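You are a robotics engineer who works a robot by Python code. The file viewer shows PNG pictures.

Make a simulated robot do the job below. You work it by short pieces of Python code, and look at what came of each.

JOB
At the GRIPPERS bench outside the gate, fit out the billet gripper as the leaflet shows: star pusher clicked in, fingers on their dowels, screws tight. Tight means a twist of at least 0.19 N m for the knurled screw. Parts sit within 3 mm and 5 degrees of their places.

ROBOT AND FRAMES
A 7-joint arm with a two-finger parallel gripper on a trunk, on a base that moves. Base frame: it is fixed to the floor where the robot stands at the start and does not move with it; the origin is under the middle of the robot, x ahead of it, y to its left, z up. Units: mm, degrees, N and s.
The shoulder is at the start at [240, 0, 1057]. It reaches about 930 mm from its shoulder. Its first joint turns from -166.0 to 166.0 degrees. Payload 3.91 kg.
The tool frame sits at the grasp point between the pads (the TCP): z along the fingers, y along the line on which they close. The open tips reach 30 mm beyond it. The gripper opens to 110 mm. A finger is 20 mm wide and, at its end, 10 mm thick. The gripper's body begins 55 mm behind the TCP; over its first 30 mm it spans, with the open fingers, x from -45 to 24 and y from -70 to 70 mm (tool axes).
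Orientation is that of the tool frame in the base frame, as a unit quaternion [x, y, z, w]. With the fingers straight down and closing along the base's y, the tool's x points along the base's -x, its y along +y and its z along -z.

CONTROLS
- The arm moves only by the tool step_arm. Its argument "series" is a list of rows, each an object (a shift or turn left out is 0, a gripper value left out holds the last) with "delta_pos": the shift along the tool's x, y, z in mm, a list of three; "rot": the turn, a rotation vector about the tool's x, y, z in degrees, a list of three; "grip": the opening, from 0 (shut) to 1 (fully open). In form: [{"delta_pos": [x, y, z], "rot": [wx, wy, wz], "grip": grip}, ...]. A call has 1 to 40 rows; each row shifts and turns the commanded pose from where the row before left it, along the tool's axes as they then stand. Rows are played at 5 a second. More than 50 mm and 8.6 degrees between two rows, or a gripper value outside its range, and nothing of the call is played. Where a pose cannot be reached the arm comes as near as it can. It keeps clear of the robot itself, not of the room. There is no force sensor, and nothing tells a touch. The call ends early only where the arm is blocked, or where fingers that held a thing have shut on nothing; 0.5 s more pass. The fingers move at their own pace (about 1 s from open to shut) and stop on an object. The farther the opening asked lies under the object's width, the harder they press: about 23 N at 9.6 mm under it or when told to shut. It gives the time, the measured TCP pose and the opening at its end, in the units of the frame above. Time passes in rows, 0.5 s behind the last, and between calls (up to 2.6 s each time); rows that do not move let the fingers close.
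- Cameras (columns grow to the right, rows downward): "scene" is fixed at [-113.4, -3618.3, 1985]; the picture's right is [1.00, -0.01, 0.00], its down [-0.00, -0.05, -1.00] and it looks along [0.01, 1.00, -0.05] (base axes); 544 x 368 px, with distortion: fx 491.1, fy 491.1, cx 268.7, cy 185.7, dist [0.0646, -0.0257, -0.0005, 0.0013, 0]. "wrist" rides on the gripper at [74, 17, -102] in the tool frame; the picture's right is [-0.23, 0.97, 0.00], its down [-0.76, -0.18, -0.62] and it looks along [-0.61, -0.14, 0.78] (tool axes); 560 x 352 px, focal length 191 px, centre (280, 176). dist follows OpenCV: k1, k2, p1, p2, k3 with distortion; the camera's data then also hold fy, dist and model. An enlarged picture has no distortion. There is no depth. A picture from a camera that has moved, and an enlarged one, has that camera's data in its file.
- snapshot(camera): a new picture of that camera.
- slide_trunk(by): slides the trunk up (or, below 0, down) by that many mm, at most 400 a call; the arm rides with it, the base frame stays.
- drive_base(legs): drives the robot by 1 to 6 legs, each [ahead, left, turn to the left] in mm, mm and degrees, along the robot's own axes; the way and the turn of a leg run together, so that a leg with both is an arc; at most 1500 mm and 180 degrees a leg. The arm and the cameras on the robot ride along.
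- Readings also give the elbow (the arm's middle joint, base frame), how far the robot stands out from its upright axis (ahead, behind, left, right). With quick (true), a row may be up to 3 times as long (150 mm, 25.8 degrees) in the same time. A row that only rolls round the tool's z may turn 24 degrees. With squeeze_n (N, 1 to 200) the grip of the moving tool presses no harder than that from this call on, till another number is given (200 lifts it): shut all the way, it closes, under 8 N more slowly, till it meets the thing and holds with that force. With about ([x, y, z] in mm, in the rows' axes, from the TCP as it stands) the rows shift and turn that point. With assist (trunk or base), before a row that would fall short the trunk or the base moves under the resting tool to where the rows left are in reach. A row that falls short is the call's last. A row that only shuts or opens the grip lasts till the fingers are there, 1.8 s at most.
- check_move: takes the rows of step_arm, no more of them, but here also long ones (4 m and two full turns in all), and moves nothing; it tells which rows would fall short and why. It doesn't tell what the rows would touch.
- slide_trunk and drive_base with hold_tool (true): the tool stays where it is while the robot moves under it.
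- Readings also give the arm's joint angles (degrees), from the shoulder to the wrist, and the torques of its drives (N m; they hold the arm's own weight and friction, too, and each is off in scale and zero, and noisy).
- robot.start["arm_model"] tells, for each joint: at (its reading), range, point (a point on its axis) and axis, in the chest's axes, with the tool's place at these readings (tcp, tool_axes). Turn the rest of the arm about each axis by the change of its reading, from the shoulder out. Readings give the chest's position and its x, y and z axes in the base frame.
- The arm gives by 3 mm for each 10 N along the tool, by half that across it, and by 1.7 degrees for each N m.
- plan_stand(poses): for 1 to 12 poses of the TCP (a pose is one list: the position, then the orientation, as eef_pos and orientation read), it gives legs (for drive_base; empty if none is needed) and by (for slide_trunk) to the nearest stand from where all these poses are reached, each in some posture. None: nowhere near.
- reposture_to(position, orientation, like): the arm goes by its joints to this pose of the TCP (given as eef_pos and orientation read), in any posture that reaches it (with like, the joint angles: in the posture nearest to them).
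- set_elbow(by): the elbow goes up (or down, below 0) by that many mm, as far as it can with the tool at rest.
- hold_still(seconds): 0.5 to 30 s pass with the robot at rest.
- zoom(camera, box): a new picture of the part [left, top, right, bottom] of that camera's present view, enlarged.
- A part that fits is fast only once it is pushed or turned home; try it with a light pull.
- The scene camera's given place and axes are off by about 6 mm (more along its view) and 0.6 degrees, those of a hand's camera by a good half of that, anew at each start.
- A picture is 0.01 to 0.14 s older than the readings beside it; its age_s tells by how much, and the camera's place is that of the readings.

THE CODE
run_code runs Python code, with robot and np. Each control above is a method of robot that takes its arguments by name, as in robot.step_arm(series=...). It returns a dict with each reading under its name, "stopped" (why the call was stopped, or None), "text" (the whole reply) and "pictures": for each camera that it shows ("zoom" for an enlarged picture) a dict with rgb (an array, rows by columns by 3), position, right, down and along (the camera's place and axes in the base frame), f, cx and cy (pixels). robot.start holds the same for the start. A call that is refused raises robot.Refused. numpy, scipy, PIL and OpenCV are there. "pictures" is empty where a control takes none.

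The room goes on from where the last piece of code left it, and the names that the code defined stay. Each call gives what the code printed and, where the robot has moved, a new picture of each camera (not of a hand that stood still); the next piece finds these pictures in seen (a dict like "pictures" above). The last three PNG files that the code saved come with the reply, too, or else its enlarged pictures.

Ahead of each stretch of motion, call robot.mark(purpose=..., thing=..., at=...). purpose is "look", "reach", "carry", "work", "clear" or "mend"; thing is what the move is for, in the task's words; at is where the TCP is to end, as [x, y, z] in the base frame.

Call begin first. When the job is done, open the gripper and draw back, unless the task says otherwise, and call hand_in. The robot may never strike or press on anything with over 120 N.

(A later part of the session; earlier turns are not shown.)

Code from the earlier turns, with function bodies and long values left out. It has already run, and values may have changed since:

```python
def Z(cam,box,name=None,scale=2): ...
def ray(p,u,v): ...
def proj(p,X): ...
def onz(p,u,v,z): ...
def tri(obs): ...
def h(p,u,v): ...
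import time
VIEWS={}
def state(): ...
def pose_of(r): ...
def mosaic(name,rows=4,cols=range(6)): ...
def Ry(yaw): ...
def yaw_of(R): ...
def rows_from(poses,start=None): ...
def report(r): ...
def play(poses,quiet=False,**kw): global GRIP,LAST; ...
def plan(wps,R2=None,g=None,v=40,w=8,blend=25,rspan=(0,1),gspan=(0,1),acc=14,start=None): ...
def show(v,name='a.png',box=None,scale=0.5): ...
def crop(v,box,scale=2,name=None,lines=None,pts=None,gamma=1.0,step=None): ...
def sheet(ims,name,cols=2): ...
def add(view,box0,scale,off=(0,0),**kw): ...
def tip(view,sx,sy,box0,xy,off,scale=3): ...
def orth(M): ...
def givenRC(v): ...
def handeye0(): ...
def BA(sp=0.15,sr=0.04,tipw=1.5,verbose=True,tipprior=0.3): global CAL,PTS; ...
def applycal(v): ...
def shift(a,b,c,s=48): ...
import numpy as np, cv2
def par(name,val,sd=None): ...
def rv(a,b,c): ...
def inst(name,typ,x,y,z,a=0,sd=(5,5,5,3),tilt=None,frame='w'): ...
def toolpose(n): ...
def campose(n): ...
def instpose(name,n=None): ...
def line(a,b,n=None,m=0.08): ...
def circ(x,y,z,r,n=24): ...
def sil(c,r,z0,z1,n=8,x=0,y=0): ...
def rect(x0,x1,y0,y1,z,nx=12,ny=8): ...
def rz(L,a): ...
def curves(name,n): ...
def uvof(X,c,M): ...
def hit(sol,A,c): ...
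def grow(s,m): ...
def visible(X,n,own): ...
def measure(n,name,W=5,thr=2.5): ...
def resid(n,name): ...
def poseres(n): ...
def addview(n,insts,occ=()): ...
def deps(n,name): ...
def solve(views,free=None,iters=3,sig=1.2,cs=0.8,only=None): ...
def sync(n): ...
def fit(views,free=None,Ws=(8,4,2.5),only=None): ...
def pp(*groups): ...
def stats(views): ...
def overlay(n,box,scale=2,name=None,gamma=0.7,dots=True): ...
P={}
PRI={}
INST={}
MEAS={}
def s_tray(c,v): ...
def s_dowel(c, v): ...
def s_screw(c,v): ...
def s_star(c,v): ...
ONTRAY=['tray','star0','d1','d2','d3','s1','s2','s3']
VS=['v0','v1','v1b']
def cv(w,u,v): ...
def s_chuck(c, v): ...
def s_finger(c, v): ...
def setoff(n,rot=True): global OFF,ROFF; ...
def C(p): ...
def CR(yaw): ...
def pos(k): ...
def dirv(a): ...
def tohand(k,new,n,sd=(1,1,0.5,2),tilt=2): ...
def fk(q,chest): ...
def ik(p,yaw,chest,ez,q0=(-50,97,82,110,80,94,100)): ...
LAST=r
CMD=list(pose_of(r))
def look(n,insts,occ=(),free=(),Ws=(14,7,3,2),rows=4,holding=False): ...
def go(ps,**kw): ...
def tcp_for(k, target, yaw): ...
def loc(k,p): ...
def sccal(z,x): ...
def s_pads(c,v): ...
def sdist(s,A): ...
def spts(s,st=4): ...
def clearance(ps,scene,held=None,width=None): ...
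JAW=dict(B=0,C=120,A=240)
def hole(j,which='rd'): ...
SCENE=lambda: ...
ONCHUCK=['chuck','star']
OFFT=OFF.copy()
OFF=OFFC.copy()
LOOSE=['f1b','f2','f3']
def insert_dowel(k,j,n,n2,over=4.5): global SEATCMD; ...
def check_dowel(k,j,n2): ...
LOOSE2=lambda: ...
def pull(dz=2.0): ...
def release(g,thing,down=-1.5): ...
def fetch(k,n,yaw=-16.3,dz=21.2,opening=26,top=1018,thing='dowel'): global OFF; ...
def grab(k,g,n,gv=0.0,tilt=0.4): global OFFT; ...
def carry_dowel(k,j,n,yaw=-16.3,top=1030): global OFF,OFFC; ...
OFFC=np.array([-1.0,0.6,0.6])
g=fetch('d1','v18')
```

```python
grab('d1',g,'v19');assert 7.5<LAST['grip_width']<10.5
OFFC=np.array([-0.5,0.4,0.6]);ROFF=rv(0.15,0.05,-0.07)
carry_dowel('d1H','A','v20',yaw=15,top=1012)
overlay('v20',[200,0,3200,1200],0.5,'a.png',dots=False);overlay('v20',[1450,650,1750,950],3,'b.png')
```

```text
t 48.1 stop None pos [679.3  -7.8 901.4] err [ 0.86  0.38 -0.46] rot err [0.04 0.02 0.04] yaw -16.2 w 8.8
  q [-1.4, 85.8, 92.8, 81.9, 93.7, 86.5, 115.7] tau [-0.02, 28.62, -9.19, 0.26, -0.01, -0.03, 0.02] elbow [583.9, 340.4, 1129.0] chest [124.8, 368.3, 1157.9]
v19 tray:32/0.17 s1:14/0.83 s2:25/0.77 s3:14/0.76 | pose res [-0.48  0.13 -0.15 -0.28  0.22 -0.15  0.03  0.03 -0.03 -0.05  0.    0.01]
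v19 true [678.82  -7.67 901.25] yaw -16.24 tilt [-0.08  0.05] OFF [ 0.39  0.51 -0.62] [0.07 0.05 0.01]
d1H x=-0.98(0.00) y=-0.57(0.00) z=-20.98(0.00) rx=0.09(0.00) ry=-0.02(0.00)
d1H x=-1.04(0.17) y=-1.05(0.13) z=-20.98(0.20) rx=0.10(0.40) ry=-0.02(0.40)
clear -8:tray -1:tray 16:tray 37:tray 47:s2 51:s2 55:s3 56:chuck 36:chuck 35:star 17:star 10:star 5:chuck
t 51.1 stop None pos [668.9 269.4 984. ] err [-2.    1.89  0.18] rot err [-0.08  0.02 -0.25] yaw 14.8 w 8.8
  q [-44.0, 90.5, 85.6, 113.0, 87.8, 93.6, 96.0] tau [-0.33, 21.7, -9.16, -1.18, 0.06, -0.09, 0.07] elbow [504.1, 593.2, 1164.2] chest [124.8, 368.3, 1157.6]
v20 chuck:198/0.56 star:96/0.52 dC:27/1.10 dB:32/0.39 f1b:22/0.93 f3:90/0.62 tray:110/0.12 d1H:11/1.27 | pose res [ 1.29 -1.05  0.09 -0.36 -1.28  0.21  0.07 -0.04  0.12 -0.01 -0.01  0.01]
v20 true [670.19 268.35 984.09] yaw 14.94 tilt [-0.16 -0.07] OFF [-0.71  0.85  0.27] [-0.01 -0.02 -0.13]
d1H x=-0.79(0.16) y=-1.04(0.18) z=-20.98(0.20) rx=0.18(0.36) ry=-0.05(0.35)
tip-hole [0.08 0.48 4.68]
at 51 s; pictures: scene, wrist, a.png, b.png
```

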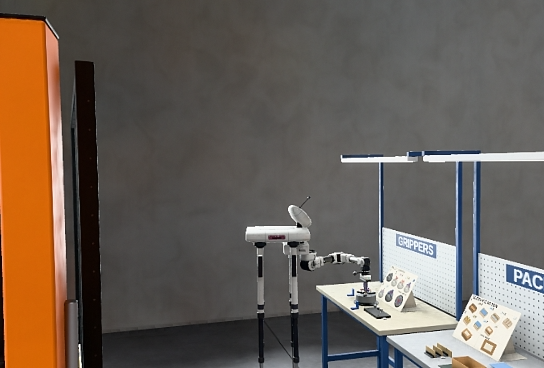

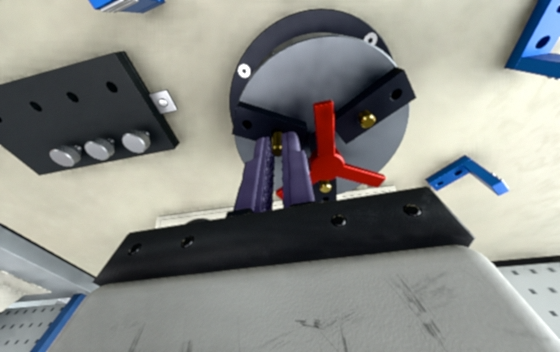

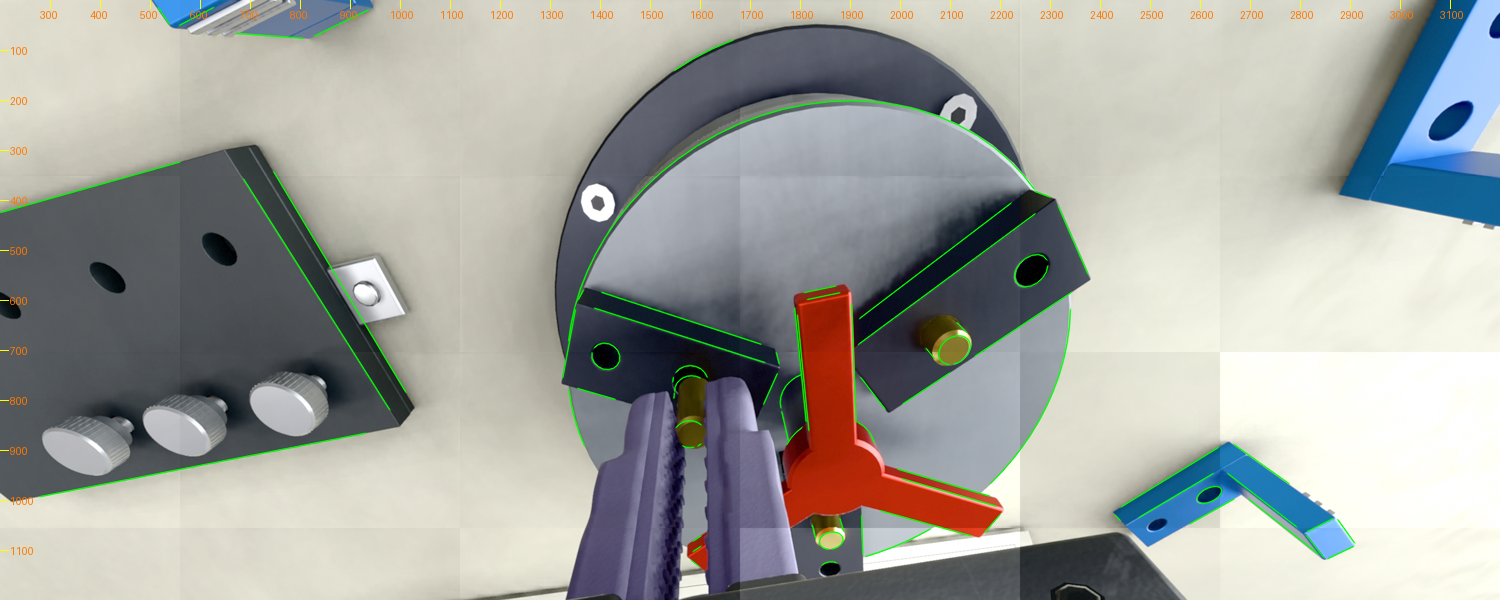

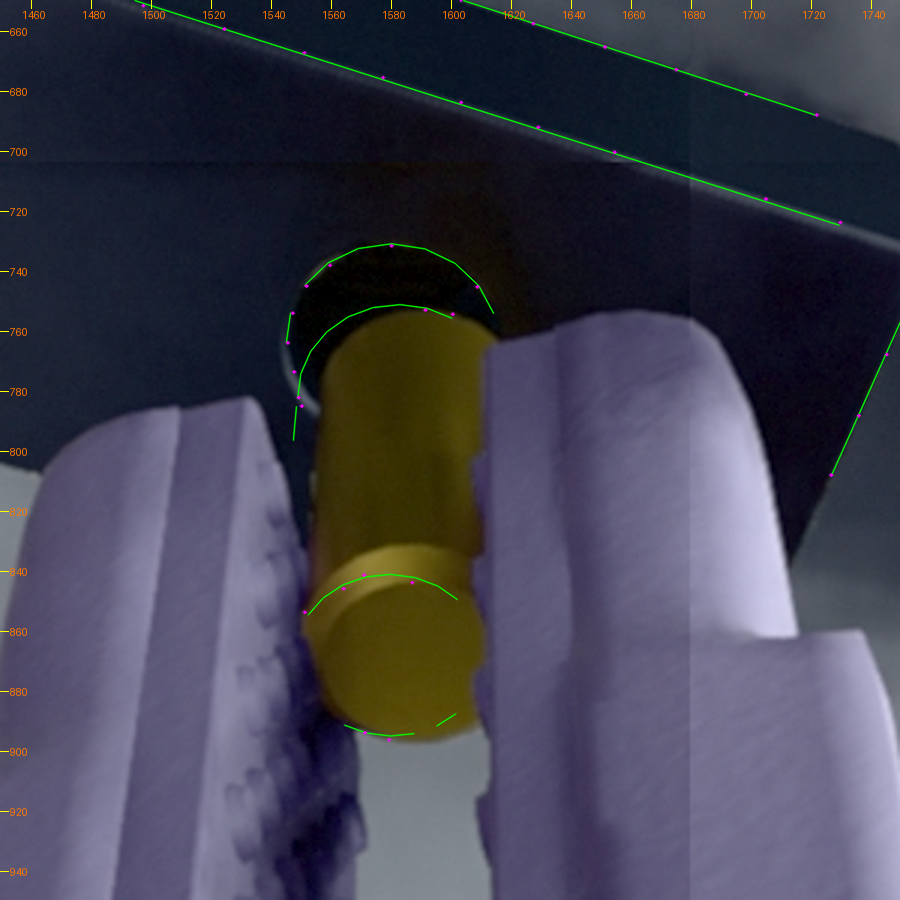

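```python
def score(n,ks): return sum(np.sum(np.exp(-0.5*(resid(n,k)/0.7)**2)) for k in ks if (n,k) in MEAS and len(MEAS[(n,k)][0]))
def localize(n,w,tries=6):
    keys=[n+'.'+k for k in('x','y','z','rx','ry','rz')];x0=[PRI[k][0] for k in keys];best=(-1,None);rng=np.random.default_rng(0)
    for t in range(tries):
        d=np.r_[rng.normal(0,0.8,3),0,0,0]*(t>0)
        for k,a,b in zip(keys,x0,d): P[k]=a+b
        fit([n],free=[n],Ws=(24,12,6,3,2) if t%2==0 else (10,5,3,2),only=w);s=score(n,w)
        if s>best[0]: best=(s,[P[k] for k in keys])
    for k,a in zip(keys,best[1]): P[k]=a
    fit([n],free=[n],Ws=(2,),only=w)
def look(n,insts,occ=(),free=(),rows=4,holding=False):
    mosaic(n,rows=rows);VIEWS[n]['holding']=holding;addview(n,insts,occ)
    localize(n,[k for k in insts if INST[k][1]!='h' and k not in free])
    if free: fit([n],free=list(free),Ws=(8,4,2),only=list(free))
    fit([n],free=[n]+list(free),Ws=(2,));stats([n])
    if n not in VS: VS.append(n)
    setoff(n,rot=False)
localize('v19',ONTRAY);stats(['v19']);setoff('v19',rot=False)
tohand('d1','d1H','v19',sd=(1,1,0.2,None),tilt=0.4);par('d1H.y',0,0.2)
fit(['v19','v20'],free=['d1H'],only=['d1H'],Ws=(6,3,2));pp('d1H');stats(['v19','v20']);setoff('v20',rot=False)
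o,R=instpose('d1H','v20');print('tip-hole',o+R@[0,0,-25]-hole('A'))
overlay('v20',[1450,650,1750,950],3,'b.png')
```

```text
v19 tray:95/0.32 s1:24/0.31 s2:61/0.35 s3:53/0.51 d1H:7/1.26 | pose res [-1.43 -0.1  -0.1  -1.24  0.   -0.1   0.03  0.03 -0.03 -0.05 -0.    0.  ]
v19 true [677.87  -7.9  901.3 ] yaw -16.24 tilt [-0.08  0.04] OFF [-0.57  0.28 -0.56] [0.07 0.04 0.01]
d1H x=-0.12(0.16) y=-0.08(0.18) z=-21.04(0.20) rx=0.09(0.36) ry=-0.02(0.35)
d1H x=-0.16(0.12) y=-0.03(0.07) z=-21.03(0.19) rx=0.10(0.23) ry=0.17(0.21)
v19 tray:95/0.32 s1:24/0.31 s2:61/0.35 s3:53/0.51 d1H:14/0.34 | pose res [-1.43 -0.1  -0.1  -1.24  0.   -0.1   0.03  0.03 -0.03 -0.05 -0.    0.  ]
v20 chuck:198/0.56 star:96/0.52 dC:27/1.10 dB:32/0.39 f1b:22/0.93 f3:90/0.62 tray:110/0.12 d1H:27/0.14 | pose res [ 1.29 -1.05  0.09 -0.36 -1.28  0.21  0.07 -0.04  0.12 -0.01 -0.01  0.01]
v20 true [670.19 268.35 984.09] yaw 14.94 tilt [-0.16 -0.07] OFF [-0.71  0.85  0.27] [-0.01 -0.02 -0.13]
tip-hole [0.34 1.56 4.63]
at 51 s; pictures: b.png
```

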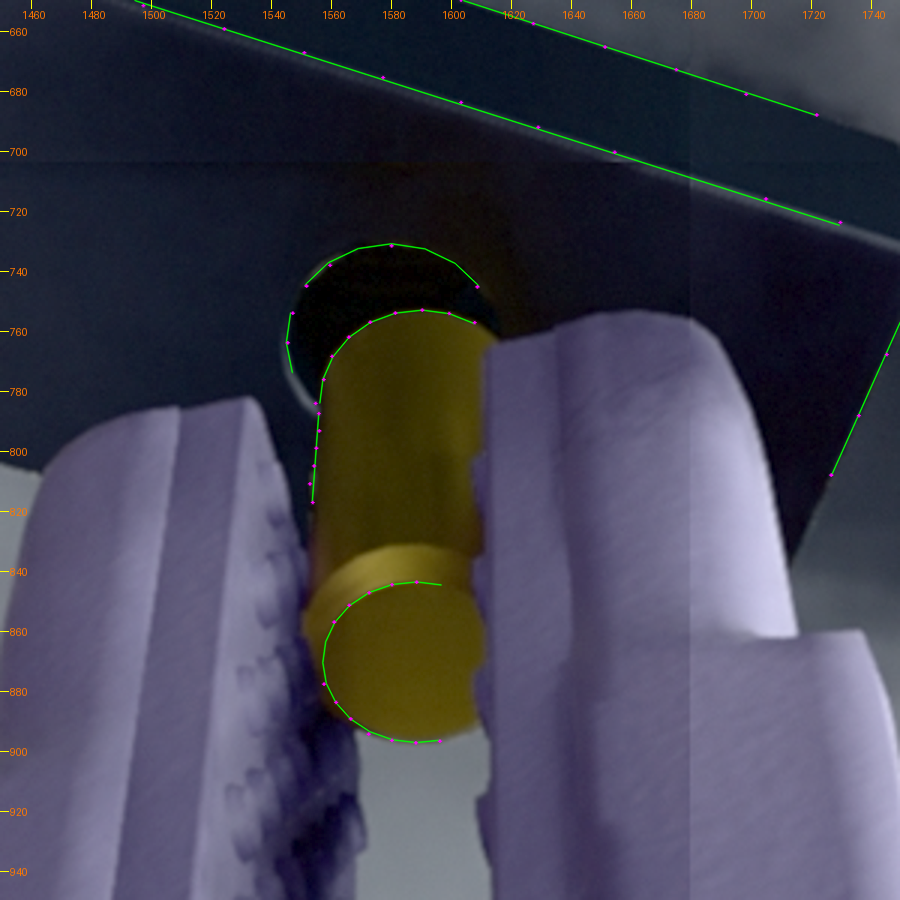

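```python
insert_dowel('d1H','A','v20','v21',over=4)
overlay('v21',[1350,550,1850,1000],2,'a.png',dots=False)
for n in('v20','v21'): VIEWS[n]['inst'].append('f2')
a=onz(VIEWS['v20'],200+1451*2,121*2,861.6);print(a,pos('f2'))
for k,val in zip('xy',a): par('f2.'+k,val,5)
fit(['v20','v21'],free=['f2'],only=['f2'],Ws=(20,10,5,2))
t=time.time();fit(VS,Ws=(3,2));print(time.time()-t);pp('cam','CHUCK','FINGER','chuck','f1b','f2','f3','star','dB','dC',*ONTRAY)
overlay('v20',[2700,0,3200,500],1.5,'b.png',dots=False)
```

```text
tip-hole [0.34 1.56 4.63]
t 52.8 stop None pos [670.3 267.1 965.7] err [-0.26  1.15  4.5 ] rot err [-0.18 -0.11 -0.25] yaw 14.8 w 8.8
  q [-43.8, 89.2, 87.8, 113.0, 89.9, 92.1, 95.9] tau [-0.33, 17.83, -5.1, -0.28, -0.07, -0.18, -0.05] elbow [506.1, 591.6, 1156.7] chest [124.8, 366.9, 1158.8]
v21 chuck:171/0.53 star:68/0.76 dC:32/1.12 f1b:17/1.00 f3:79/0.60 tray:100/0.16 d1Hv21:13/0.39 | pose res [-0.24 -0.44 -0.48  1.05 -0.92  0.02  0.14  0.    0.11 -0.04  0.01 -0.04]
v21 true [670.06 266.66 965.22] yaw 14.92 tilt [-0.18 -0.16] OFF [-0.49  0.71  4.02] [-0.03 -0.11 -0.15]
d1Hv21 x=-0.17(0.20) y=-0.03(0.11) z=-20.92(0.36)
dowel top - hole [ 0.29 -0.11 10.86]
[601.56 517.83 861.6 ] [601.26 517.48 861.6 ]
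5.320311069488525
cam x=72.72(0.14) y=18.58(0.06) z=-101.14(0.23) rx=0.02(0.01) ry=0.01(0.02) rz=0.03(0.02) f=-0.02(0.02)
CHUCK r0=18.15(0.02) r1=78.78(0.04) w=12.83(0.01) hj=13.96(0.09) rd=41.91(0.03) rs=67.86(0.03) R=80.91(0.03) hb=76.35(0.17) Rb=97.80(0.05) hd=5.34(0.02) hs=4.11(0.01) hc=7.22(0.03) ce=0.31(0.09) cd=0.20(0.09) cr=1.17(0.05)
FINGER x0=-21.93(0.03) x1=36.82(0.03) xu=-10.63(0.03) w=12.84(0.02) t=11.71(0.16) hu=47.48(0.16) ds=25.91(0.03) hd=5.45(0.02) hs=4.56(0.02) ce=0.25(0.16) cd=0.18(0.16)
chuck x=681.19(0.17) y=307.05(0.13) z=933.86(0.26) a=13.67(0.02)
f1b x=566.87(0.16) y=142.77(0.15) z=861.46(0.27) a=-160.54(0.06)
f2 x=601.21(0.22) y=518.07(0.47) z=861.55(0.45) a=-169.84(0.19)
f3 x=758.27(0.22) y=533.49(0.19) z=862.16(0.28) a=-36.39(0.05)
star x=-0.03(0.02) y=-0.04(0.02) z=31.59(0.10) a=59.95(0.02)
dB x=41.97(0.25) y=-0.06(0.07) z=10.90(0.28)
dC x=-21.12(0.03) y=36.06(0.03) z=11.26(0.11)
tray x=701.33(0.16) y=13.47(0.13) z=867.30(0.24) a=13.70(0.02)
s1 x=732.03(0.17) y=5.42(0.13) z=891.64(0.25)
s2 x=720.17(0.16) y=54.03(0.13) z=891.63(0.24)
s3 x=708.33(0.16) y=102.65(0.12) z=891.64(0.24)
at 53 s; pictures: scene, wrist, a.png, b.png
```

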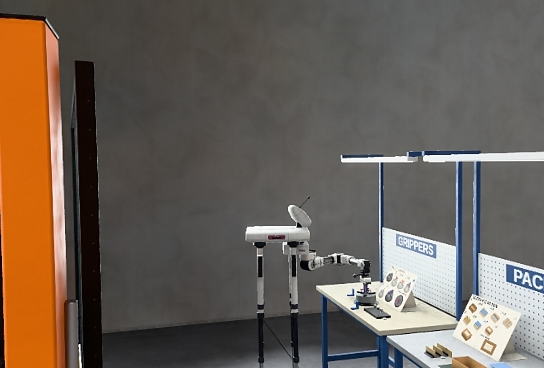

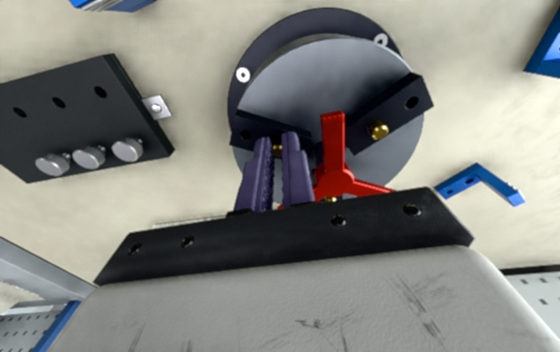

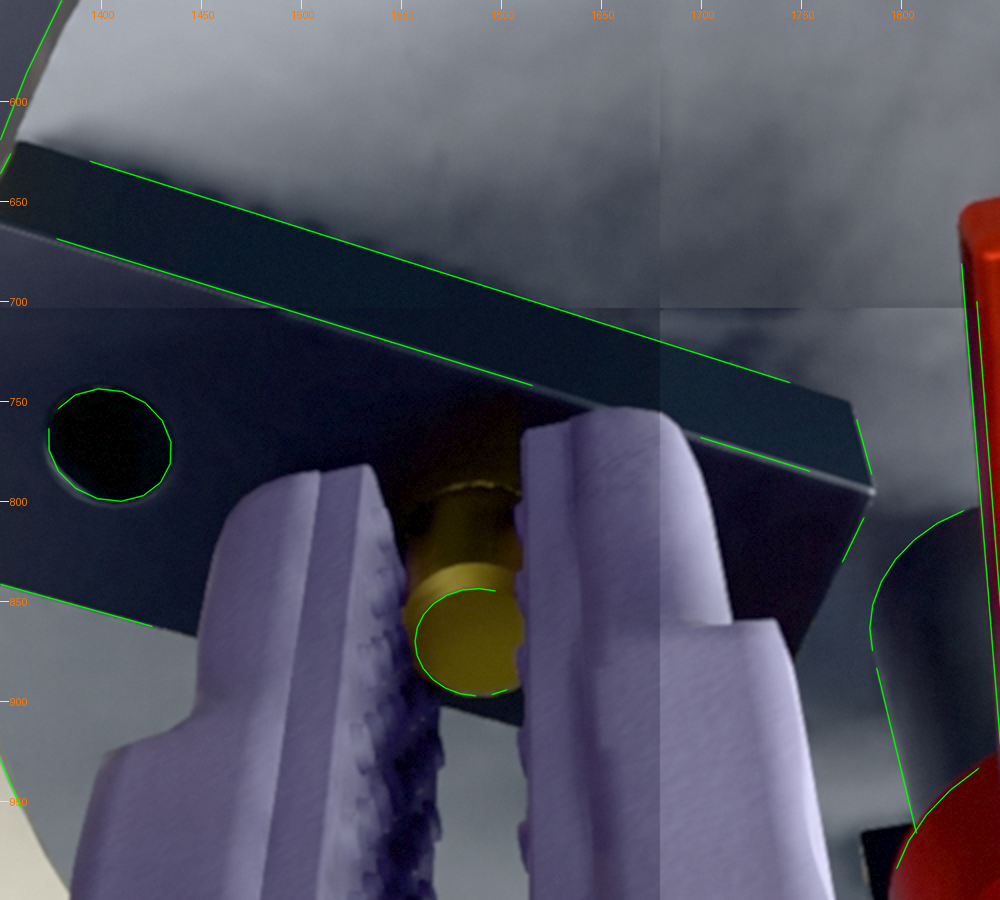

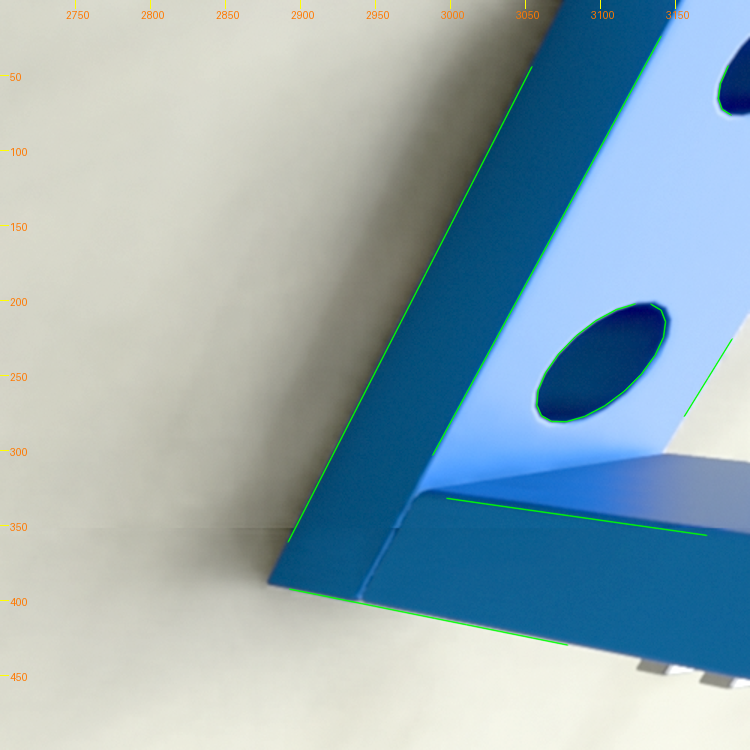

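```python
inst('dA','dowel',*(42*dirv(240)+[0,0,11]),sd=(.3,.3,.5,None),frame='chuck');ONCHUCK.append('dA')
robot.mark(purpose='clear',thing='dowel',at=(hole('A')+[0,0,80]).round(1).tolist())
r=go([(SEATCMD+[0,0,-0.5],CMD[1],None),(SEATCMD+[0,0,-0.3],CMD[1],17/110)])
ROFF=rv(0.1,0.0,-0.1);OFF=np.array([-0.6,0.6,0.5])
GL=[-13.3,0,57.5]
def fyaw(k): return (P[k+'.a']+180+90)%360-90
def reach_finger(k,n,top=1020,mid=None):
    g=loc(k,GL);p0=CMD[0].copy()
    robot.mark(purpose='reach',thing='finger',at=g.round(1).tolist())
    d=g[:2]-p0[:2];d/=np.linalg.norm(d)
    ps=plan([[p0[0],p0[1],top+4],C([*(g[:2]-d*(mid or 0)),top])]+([C(g+[0,0,65])] if mid else [])+[C(g+[0,0,35])],CR(fyaw(k)),g=44/110,gspan=(0.25,1),rspan=(0.15,0.92),v=42,acc=9,blend=35)
    cl=clearance(ps,SCENE());assert min(cl)>1.5
    go(ps)
    inst(k+'n','finger',*[P[k+'.'+a] for a in 'xyza'],sd=(3,3,0.3,3))
    look(n,ONCHUCK+[q for q in LOOSE if q!=k]+ONTRAY+[k+'n'],free=[k+'n']);pp(k,k+'n')
    overlay(n,[0,0,3200,1300],0.5,'a.png',dots=False)
reach_finger('f2','v22',mid=90)
```

```text
t 53.7 stop None pos [671.5 266.8 965.1] err [0.94 0.85 0.2 ] rot err [-0.08  0.02 -0.25] yaw 14.8 w 16.8
  q [-43.7, 89.3, 87.7, 112.9, 89.7, 92.2, 96.0] tau [-0.28, 23.23, -9.35, 0.0, 0.06, -0.11, -0.03] elbow [506.1, 591.6, 1156.7] chest [125.8, 367.2, 1158.9]
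clear 3:chuck 5:dA 7:star 22:star 27:star 28:star 40:star 58:chuck 55:f2 41:f2 26:f2 18:f2
t 56.5 stop None pos [615.3 521.9 953.8] err [0.39 2.09 0.25] rot err [0.08 0.23 0.18] yaw 10.4 w 43.6
  q [-81.4, 85.6, 87.3, 120.2, 92.1, 94.7, 130.9] tau [-0.3, 20.75, -8.94, 0.28, 0.04, -0.02, 0.05] elbow [314.4, 716.9, 1132.9] chest [125.8, 367.2, 1158.8]
v22 chuck:204/0.35 star:46/0.59 dC:30/1.65 dA:8/0.56 f3:20/0.38 f2n:146/0.48 | pose res [-0.09 -1.11  0.31  1.06 -0.97  1.48 -0.1   0.1   0.07  0.02 -0.07 -0.09]
v22 true [615.21 520.79 954.11] yaw 10.51 tilt [-0.12  0.33] OFF [0.31 0.98 0.56] [-0.02  0.33  0.25]
f2 x=601.21(0.22) y=518.07(0.47) z=861.55(0.45) a=-169.84(0.19)
f2n x=601.47(0.09) y=517.80(0.07) z=861.66(0.18) a=-169.96(0.07)
at 57 s; pictures: scene, wrist, a.png
```

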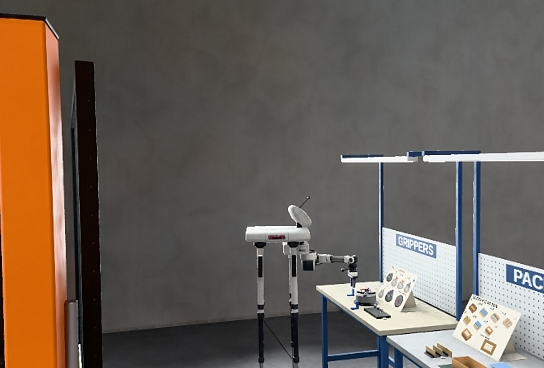

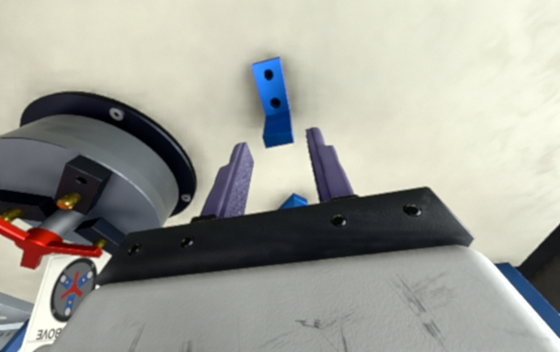

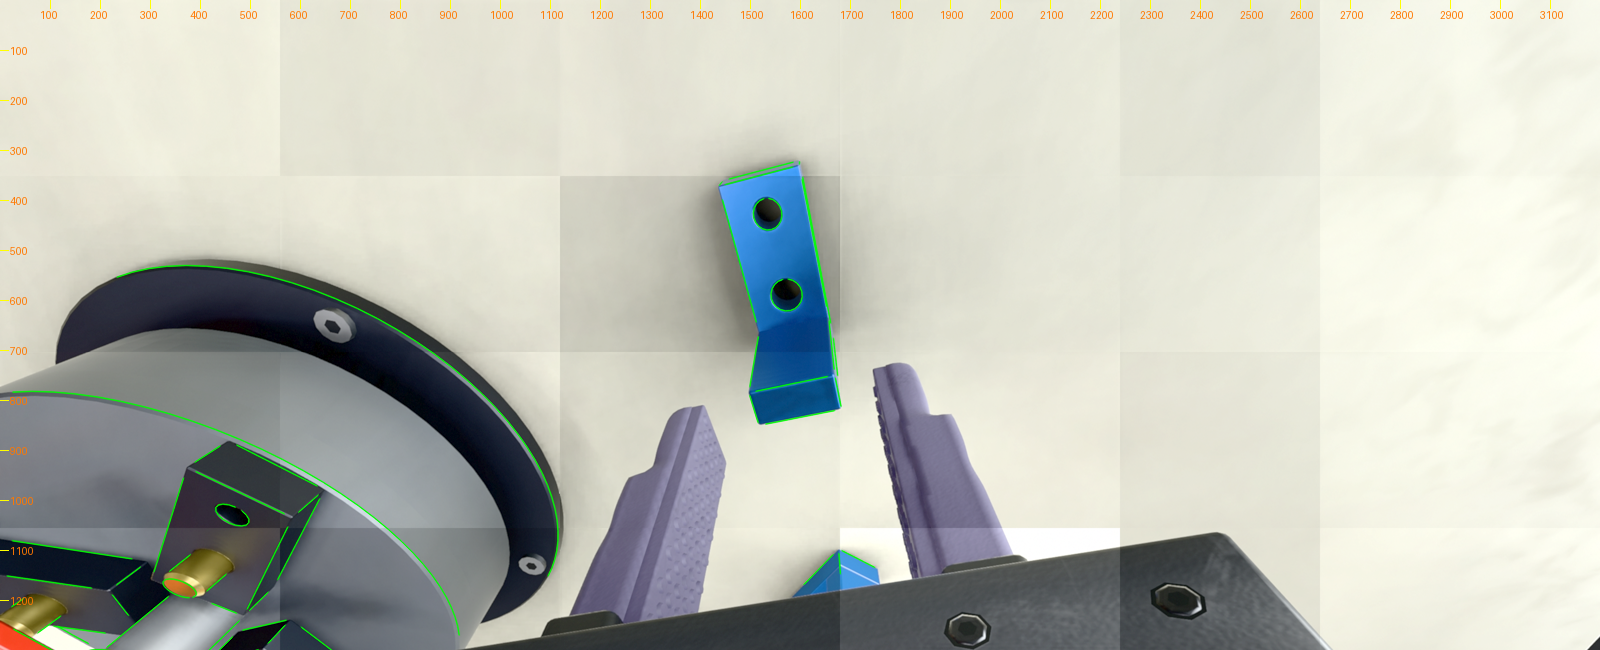

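```python
def grab_finger(k,n):
    kn=k+'n';g=loc(kn,GL);Rs=CR(fyaw(kn))
    ps=plan([C(g)],Rs,v=14,acc=7,rspan=(0,0.6))+[(C(g),Rs,14/110)]*3
    go(ps);LOOSE.remove(k)
    look(n,ONCHUCK+LOOSE+ONTRAY,occ=[kn],holding=True)
    tohand(kn,k+'H',n,sd=(1,1,0.3,2),tilt=1);par(k+'H.y',0,0.3);par(k+'H.a',180,1)
    VIEWS[n]['occ']=[];VIEWS[n]['inst'].append(k+'H');fit([n],free=[k+'H'],only=[k+'H'],Ws=(10,6,3,2));pp(k+'H');stats([n])
def finger_err(k,j,n):
    o,R=instpose(k,n);e=o+R@[0,0,-P['FINGER.t']]-hole(j);ea=(np.degrees(np.arctan2(R[1,0],R[0,0]))-P['chuck.a']-JAW[j]+180)%360-180
    print('foot hole - jaw hole',e,'yaw err %.2f'%ea,'tilt',np.degrees(R[:2,2]));return e,ea
def carry_finger(k,j,n,yaw,top=1045):
    global OFF
    OFF=OFFC.copy()
    hv=tcp_for(k,hole(j)+[0,0,11.7+11+5],yaw);p0=CMD[0].copy();out=dirv(P['chuck.a']+JAW[j])
    d=hv[:2]-p0[:2];L=np.linalg.norm(d);d/=L
    ps=plan([p0+[0,0,50],C([*(hv[:2]+12*out[:2]-d*(L-70)),top]),C([*(hv[:2]+12*out[:2]),top]),C(hv)],CR(yaw),rspan=(0.1,0.85),v=40,acc=8,blend=30)
    cl=clearance(ps,SCENE(),k);assert min(cl[:-3])>8 and min(cl)>3
    robot.mark(purpose='carry',thing='finger',at=(hv-[0,0,16]).round(1).tolist())
    go(ps)
    k2=k+'2';inst(k2,'finger',*[P[k+'.'+a] for a in 'xyza'],sd=(0.5,0.3,0.2,1),tilt=1,frame='h')
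    look(n,ONCHUCK+LOOSE+ONTRAY+[k2],free=[k2],holding=True);pp(k,k2)
    finger_err(k2,j,n)
    overlay(n,[0,0,3200,1300],0.5,'a.png',dots=False);overlay(n,[1300,300,1900,1000],1.7,'b.png')
grab_finger('f2','v23');assert 23<LAST['grip_width']<27
OFFC=np.array([-0.6,0.7,0.5])
carry_finger('f2H','C','v24',P['chuck.a']+120-180)
```

```text
t 58.8 stop None pos [614.8 519.3 918.9] err [0.54 0.16 0.3 ] rot err [ 0.09  0.11 -0.15] yaw 10.0 w 25.3
  q [-81.7, 82.7, 91.1, 120.3, 96.8, 92.8, 131.5] tau [-0.26, 20.73, -8.86, 0.56, 0.01, -0.04, -0.01] elbow [312.5, 717.5, 1108.9] chest [125.9, 367.2, 1158.7]
v23 chuck:128/0.35 dC:12/0.56 | pose res [ 0.19 -0.35  0.64  0.28 -0.08  0.43  0.   -0.01 -0.01 -0.02 -0.01  0.  ]
v23 true [614.99 518.95 919.54] yaw 9.97 tilt [-0.01  0.11] OFF [ 0.73 -0.18  0.95] [ 0.09  0.11 -0.17]
f2H x=-13.41(0.00) y=1.19(0.00) z=-57.91(0.00) a=-179.93(0.00) rx=-0.01(0.00) ry=-0.11(0.00)
f2H x=-13.44(0.05) y=0.09(0.04) z=-58.26(0.20) a=179.50(0.11) rx=-0.13(0.25) ry=0.45(0.19)
v23 chuck:128/0.35 dC:12/0.56 f2H:113/0.63 | pose res [ 0.19 -0.35  0.64  0.28 -0.08  0.43  0.   -0.01 -0.01 -0.02 -0.01  0.  ]
clear 89:chuck 92:chuck 99:chuck 110:chuck 103:chuck 91:chuck 77:chuck 57:chuck 43:chuck 34:dC 22:star 12:star 7:star 5:dC
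t 62.0 stop None pos [ 662.7  327.7 1019.6] err [0.64 0.83 0.27] rot err [ 0.23  0.32 -0.04] yaw -46.3 w 25.3
  q [-52.4, 94.2, 82.3, 115.2, 82.8, 95.4, 163.0] tau [-0.45, 21.77, -9.2, -1.14, 0.11, -0.05, -0.03] elbow [473.2, 631.7, 1185.5] chest [125.0, 367.8, 1157.0]
v24 chuck:144/0.32 star:61/0.15 dB:4/0.91 f1b:128/0.43 f3:5/0.14 tray:20/0.19 f2H2:117/0.35 | pose res [ 0.12 -1.7  -0.16 -0.28  0.52 -0.04  0.07 -0.09 -0.06 -0.01  0.04  0.02]
v24 true [ 662.82  326.   1019.44] yaw -46.32 tilt [0.2  0.22] OFF [ 0.76 -0.87  0.11] [ 0.3   0.22 -0.1 ]
f2H x=-13.44(0.05) y=0.09(0.04) z=-58.26(0.20) a=179.50(0.11) rx=-0.13(0.25) ry=0.45(0.19)
f2H2 x=-13.58(0.04) y=0.22(0.03) z=-58.08(0.15) a=179.77(0.09) rx=0.62(0.20) ry=0.24(0.14)
foot hole - jaw hole [ 1.14 -1.01 15.86] yaw err -0.22 tilt [-0.06 -0.81]
at 62 s; pictures: scene, wrist, a.png, b.png
```

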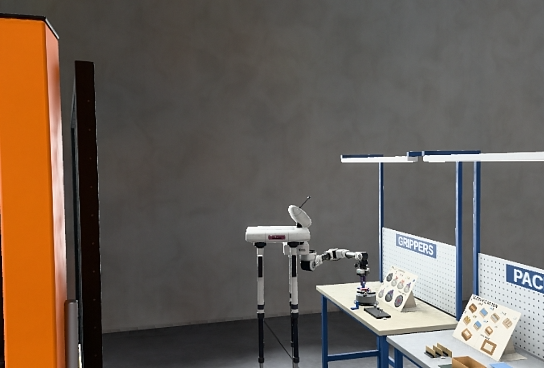

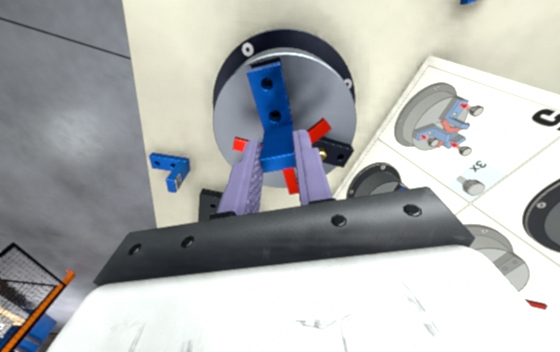

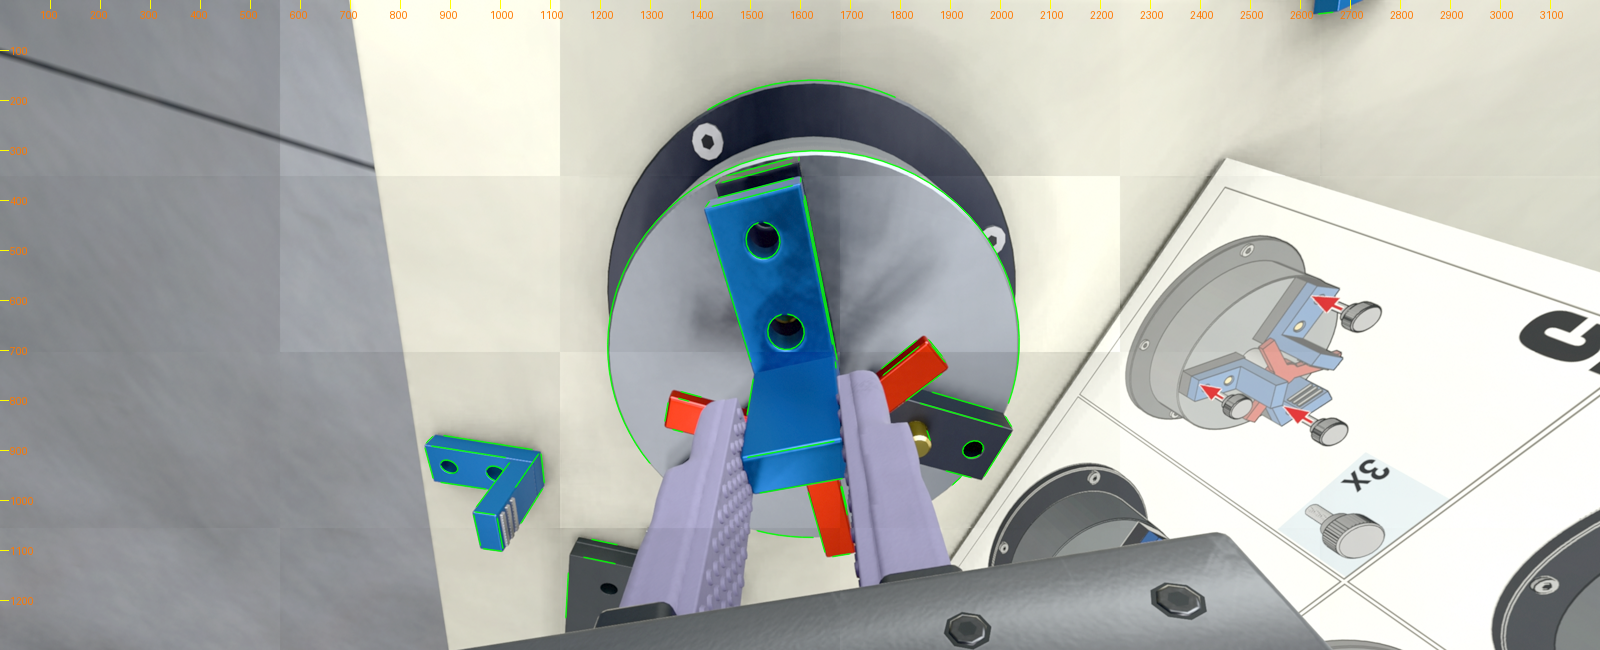

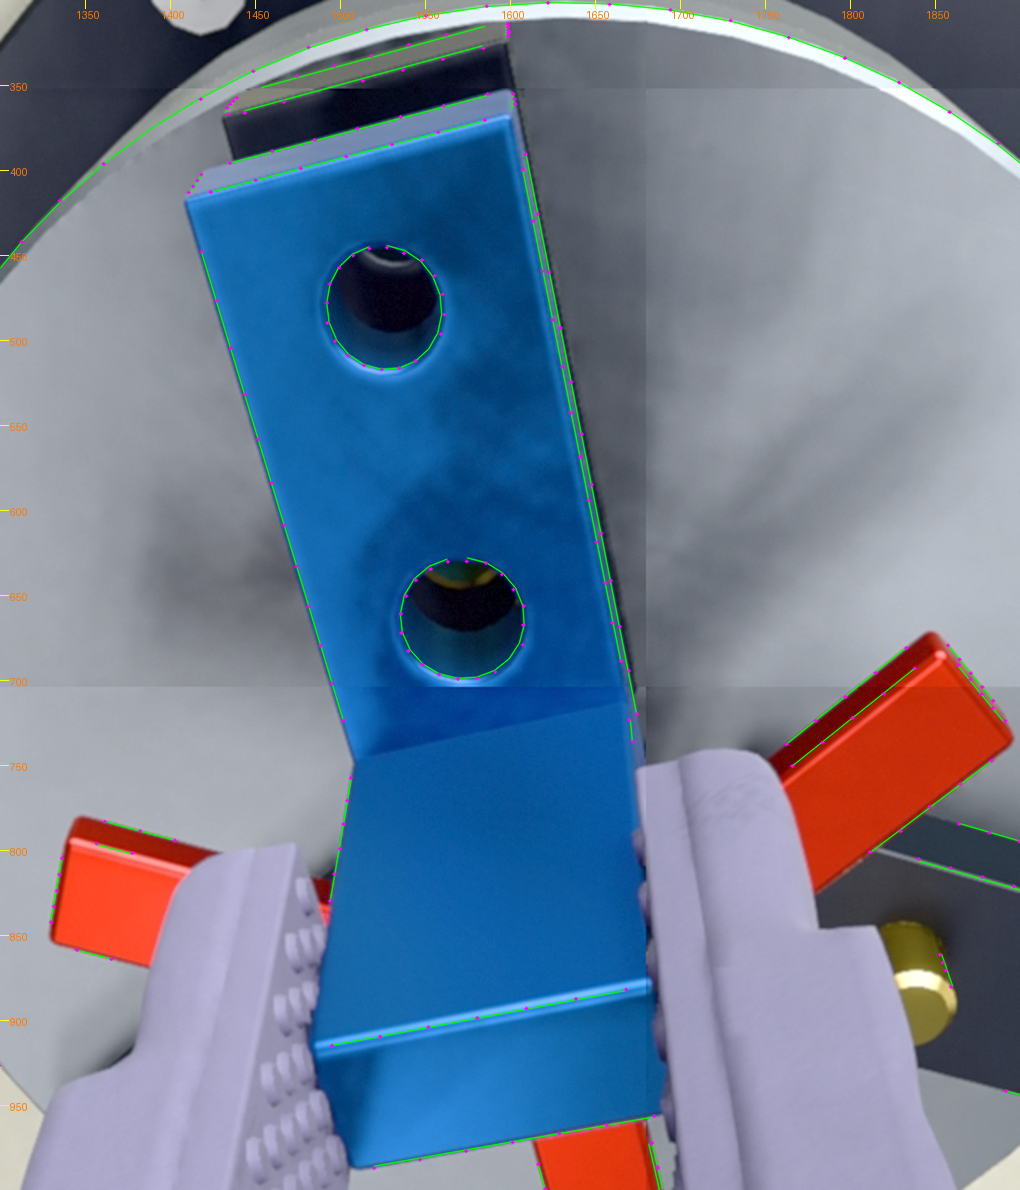

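```python
def seat_finger(k,j,n,n2,over=3):
    global SEATCMD
    e,ea=finger_err(k,j,n);assert np.hypot(*e[:2])<3.5 and e[2]>12.5 and abs(ea)<3
    p,_=toolpose(n);Q=rv(0,0,-ea);foot=hole(j)+e
    SEATCMD=CMD[0]+(hole(j)+Q@(p-foot))-p;Rs=Q@CMD[1]
    zs=[e[2]-1.2,12.5,10.5,7.5,4,0.5,-over]
    robot.mark(purpose='carry',thing='finger',at=(SEATCMD+OFF).round(1).tolist())
    go([(SEATCMD+[0,0,z],Rs,None) for z in zs])
    k2=k+'s';inst(k2,'finger',*[P[k+'.'+a] for a in 'xyza'],sd=(1,0.3,1,1),tilt=1,frame='h')
    look(n2,ONCHUCK+LOOSE+ONTRAY+[k2],free=[k2],holding=True);pp(k,k2);finger_err(k2,j,n2)
    overlay(n2,[1300,300,1900,1000],1.5,'a.png',dots=False)
    sz=Z('scene',[335,255,425,316]);crop(sz,[100,140,280,290],5,'b.png')
seat_finger('f2H2','C','v24','v25')
```

```text
foot hole - jaw hole [ 1.14 -1.01 15.86] yaw err -0.22 tilt [-0.06 -0.81]
t 63.6 stop None pos [ 661.9  328.6 1003.4] err [0.94 0.68 2.93] rot err [ 0.14  0.11 -0.41] yaw -46.4 w 25.3
  q [-52.9, 93.0, 84.0, 116.0, 84.7, 94.2, 163.0] tau [0.2, 19.3, -6.34, -1.07, -0.04, 0.05, 0.01] elbow [471.0, 635.1, 1181.3] chest [124.5, 367.9, 1157.2]
v25 chuck:131/0.36 star:48/0.19 f1b:128/0.36 f3:6/0.40 tray:16/0.32 f2H2s:101/0.38 | pose res [-0.79 -0.59 -0.13 -0.72  1.28  0.01  0.07 -0.02  0.08 -0.04  0.03  0.08]
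v25 true [ 661.11  328.01 1003.27] yaw -46.33 tilt [0.12 0.09] OFF [0.15 0.09 2.81] [ 0.22  0.09 -0.32]
f2H2 x=-13.58(0.04) y=0.22(0.03) z=-58.08(0.15) a=179.77(0.09) rx=0.62(0.20) ry=0.24(0.14)
f2H2s x=-13.56(0.06) y=0.29(0.04) z=-57.46(0.27) a=179.85(0.10) rx=0.10(0.14) ry=-1.08(0.21)
foot hole - jaw hole [-0.23  0.65  0.27] yaw err -0.15 tilt [-0.72  0.6 ]
at 64 s; pictures: scene, wrist, a.png, b.png
```

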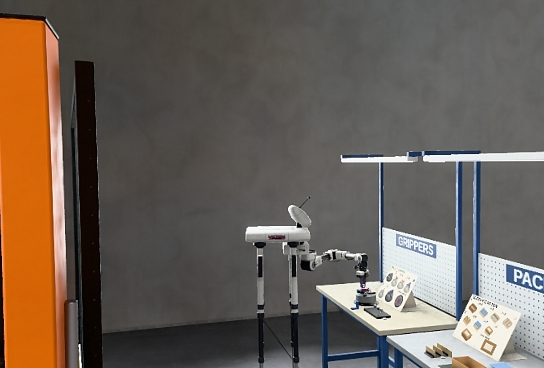

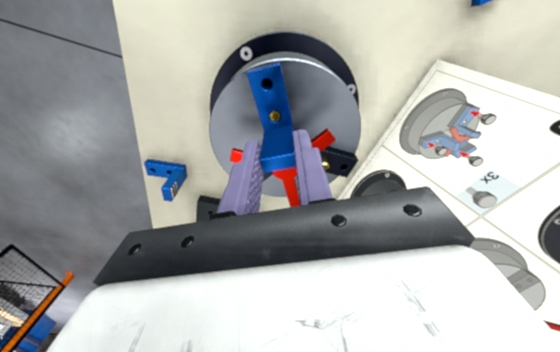

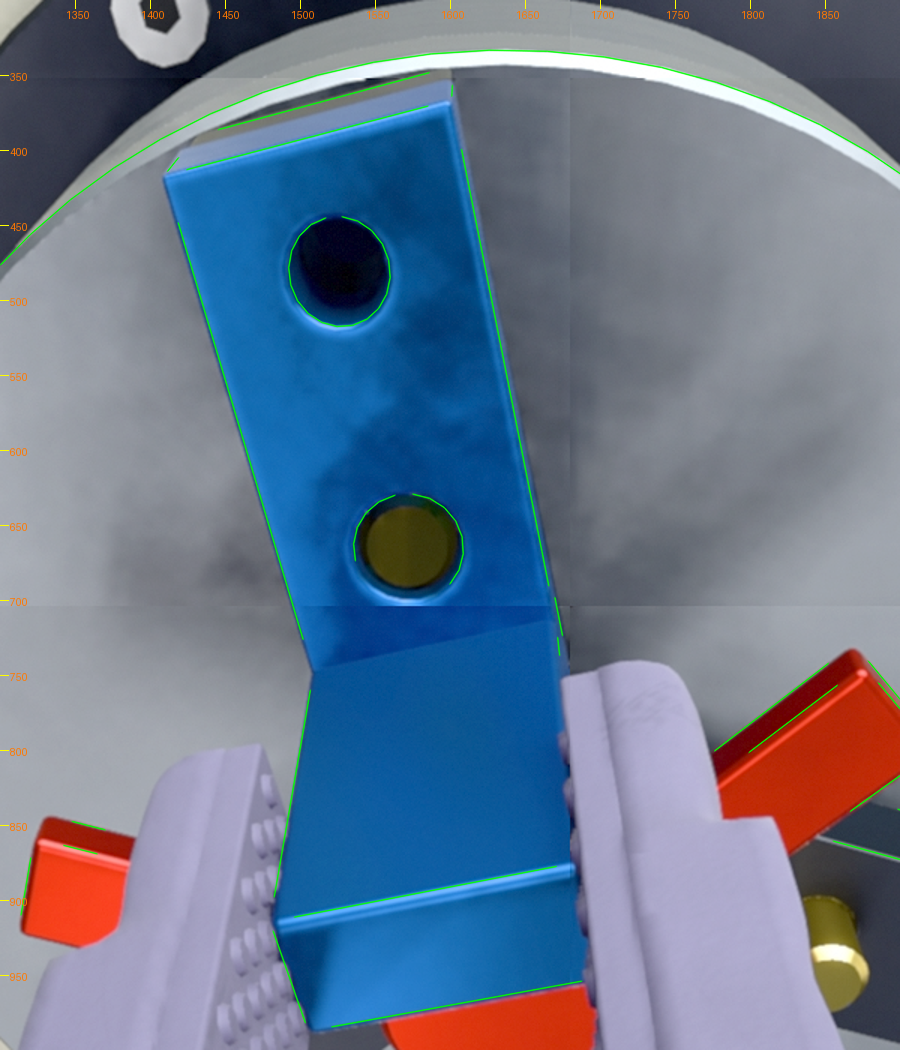

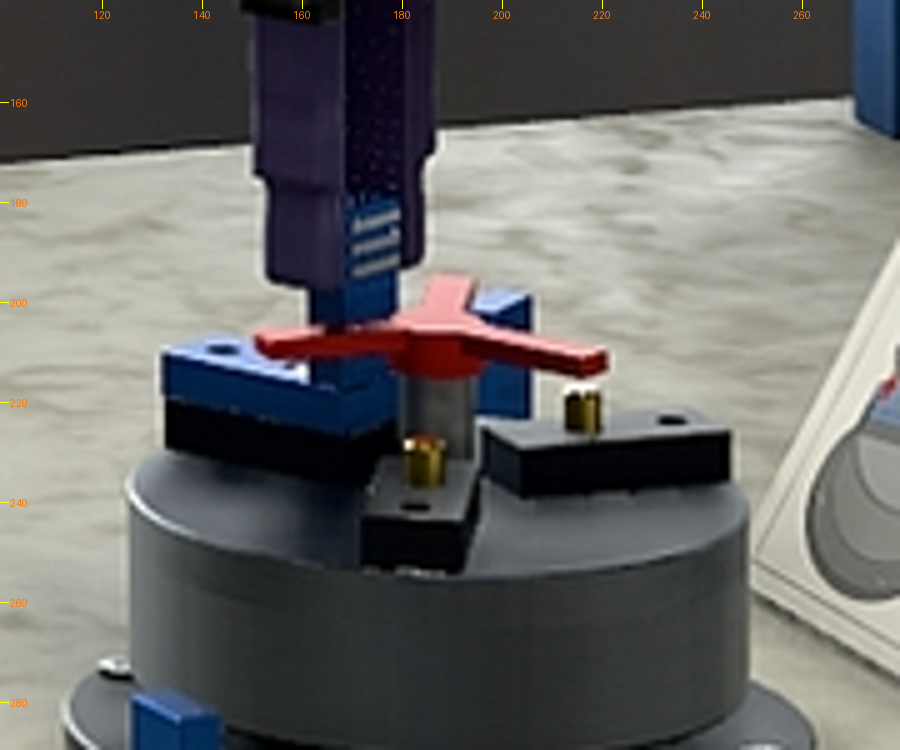

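```python
def release_finger(j):
    inst('F'+j,'finger',*(41.9*dirv(JAW[j])+[0,0,11.8]),JAW[j],sd=(.5,.5,.2,2),frame='chuck');ONCHUCK.append('F'+j);ONCHUCK.remove('d'+j)
    robot.mark(purpose='clear',thing='finger',at=(SEATCMD+OFF+[0,0,45]).round(1).tolist())
    go([(SEATCMD+[0,0,-0.3],CMD[1],None),(SEATCMD+[0,0,-0.2],CMD[1],44/110)])
release_finger('C')
OFF=np.array([-0.3,0.4,0.3]);ROFF=rv(0.1,0.08,-0.1)
reach_finger('f1b','v26',top=1046,mid=100)
```

```text
t 64.5 stop None pos [ 661.7  328.6 1003.3] err [0.74 0.68 0.03] rot err [ 0.14  0.11 -0.05] yaw -46.1 w 44.2
  q [-53.0, 93.0, 84.0, 116.1, 84.6, 94.2, 162.7] tau [0.02, 22.26, -8.85, -1.65, -0.02, 0.02, 0.05] elbow [471.0, 635.1, 1181.3] chest [124.9, 367.9, 1157.0]
clear 9:star 10:FC 10:FC 15:FC 24:FC 25:FC 32:FC 48:FC 54:star 63:star 59:f1b 45:f1b 32:f1b 22:f1b 18:f1b
t 67.9 stop None pos [579.8 147.2 952.8] err [ 0.09  0.4  -0.86] rot err [-0.03  0.17  0.03] yaw 19.6 w 44.2
  q [-28.2, 97.6, 94.2, 120.8, 85.6, 82.5, 68.6] tau [0.13, 20.44, -8.73, -1.77, 0.06, -0.04, 0.06] elbow [555.5, 505.8, 1200.3] chest [124.9, 367.9, 1157.0]
v26 chuck:39/0.45 FC:16/0.44 f3:5/1.10 tray:106/0.14 s1:37/0.25 s2:9/0.15 f1bn:140/0.55 | pose res [-0.2  -0.21  0.19 -0.22 -0.93 -0.15  0.03 -0.01 -0.1  -0.04  0.02  0.  ]
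v26 true [579.6  146.99 952.99] yaw 19.49 tilt [-0.1   0.08] OFF [-0.12  0.19 -0.67] [ 0.    0.16 -0.07]
f1b x=566.87(0.16) y=142.77(0.15) z=861.46(0.27) a=-160.54(0.06)
f1bn x=567.11(0.07) y=142.84(0.08) z=861.47(0.18) a=-160.90(0.07)
at 68 s; pictures: scene, wrist, a.png
```

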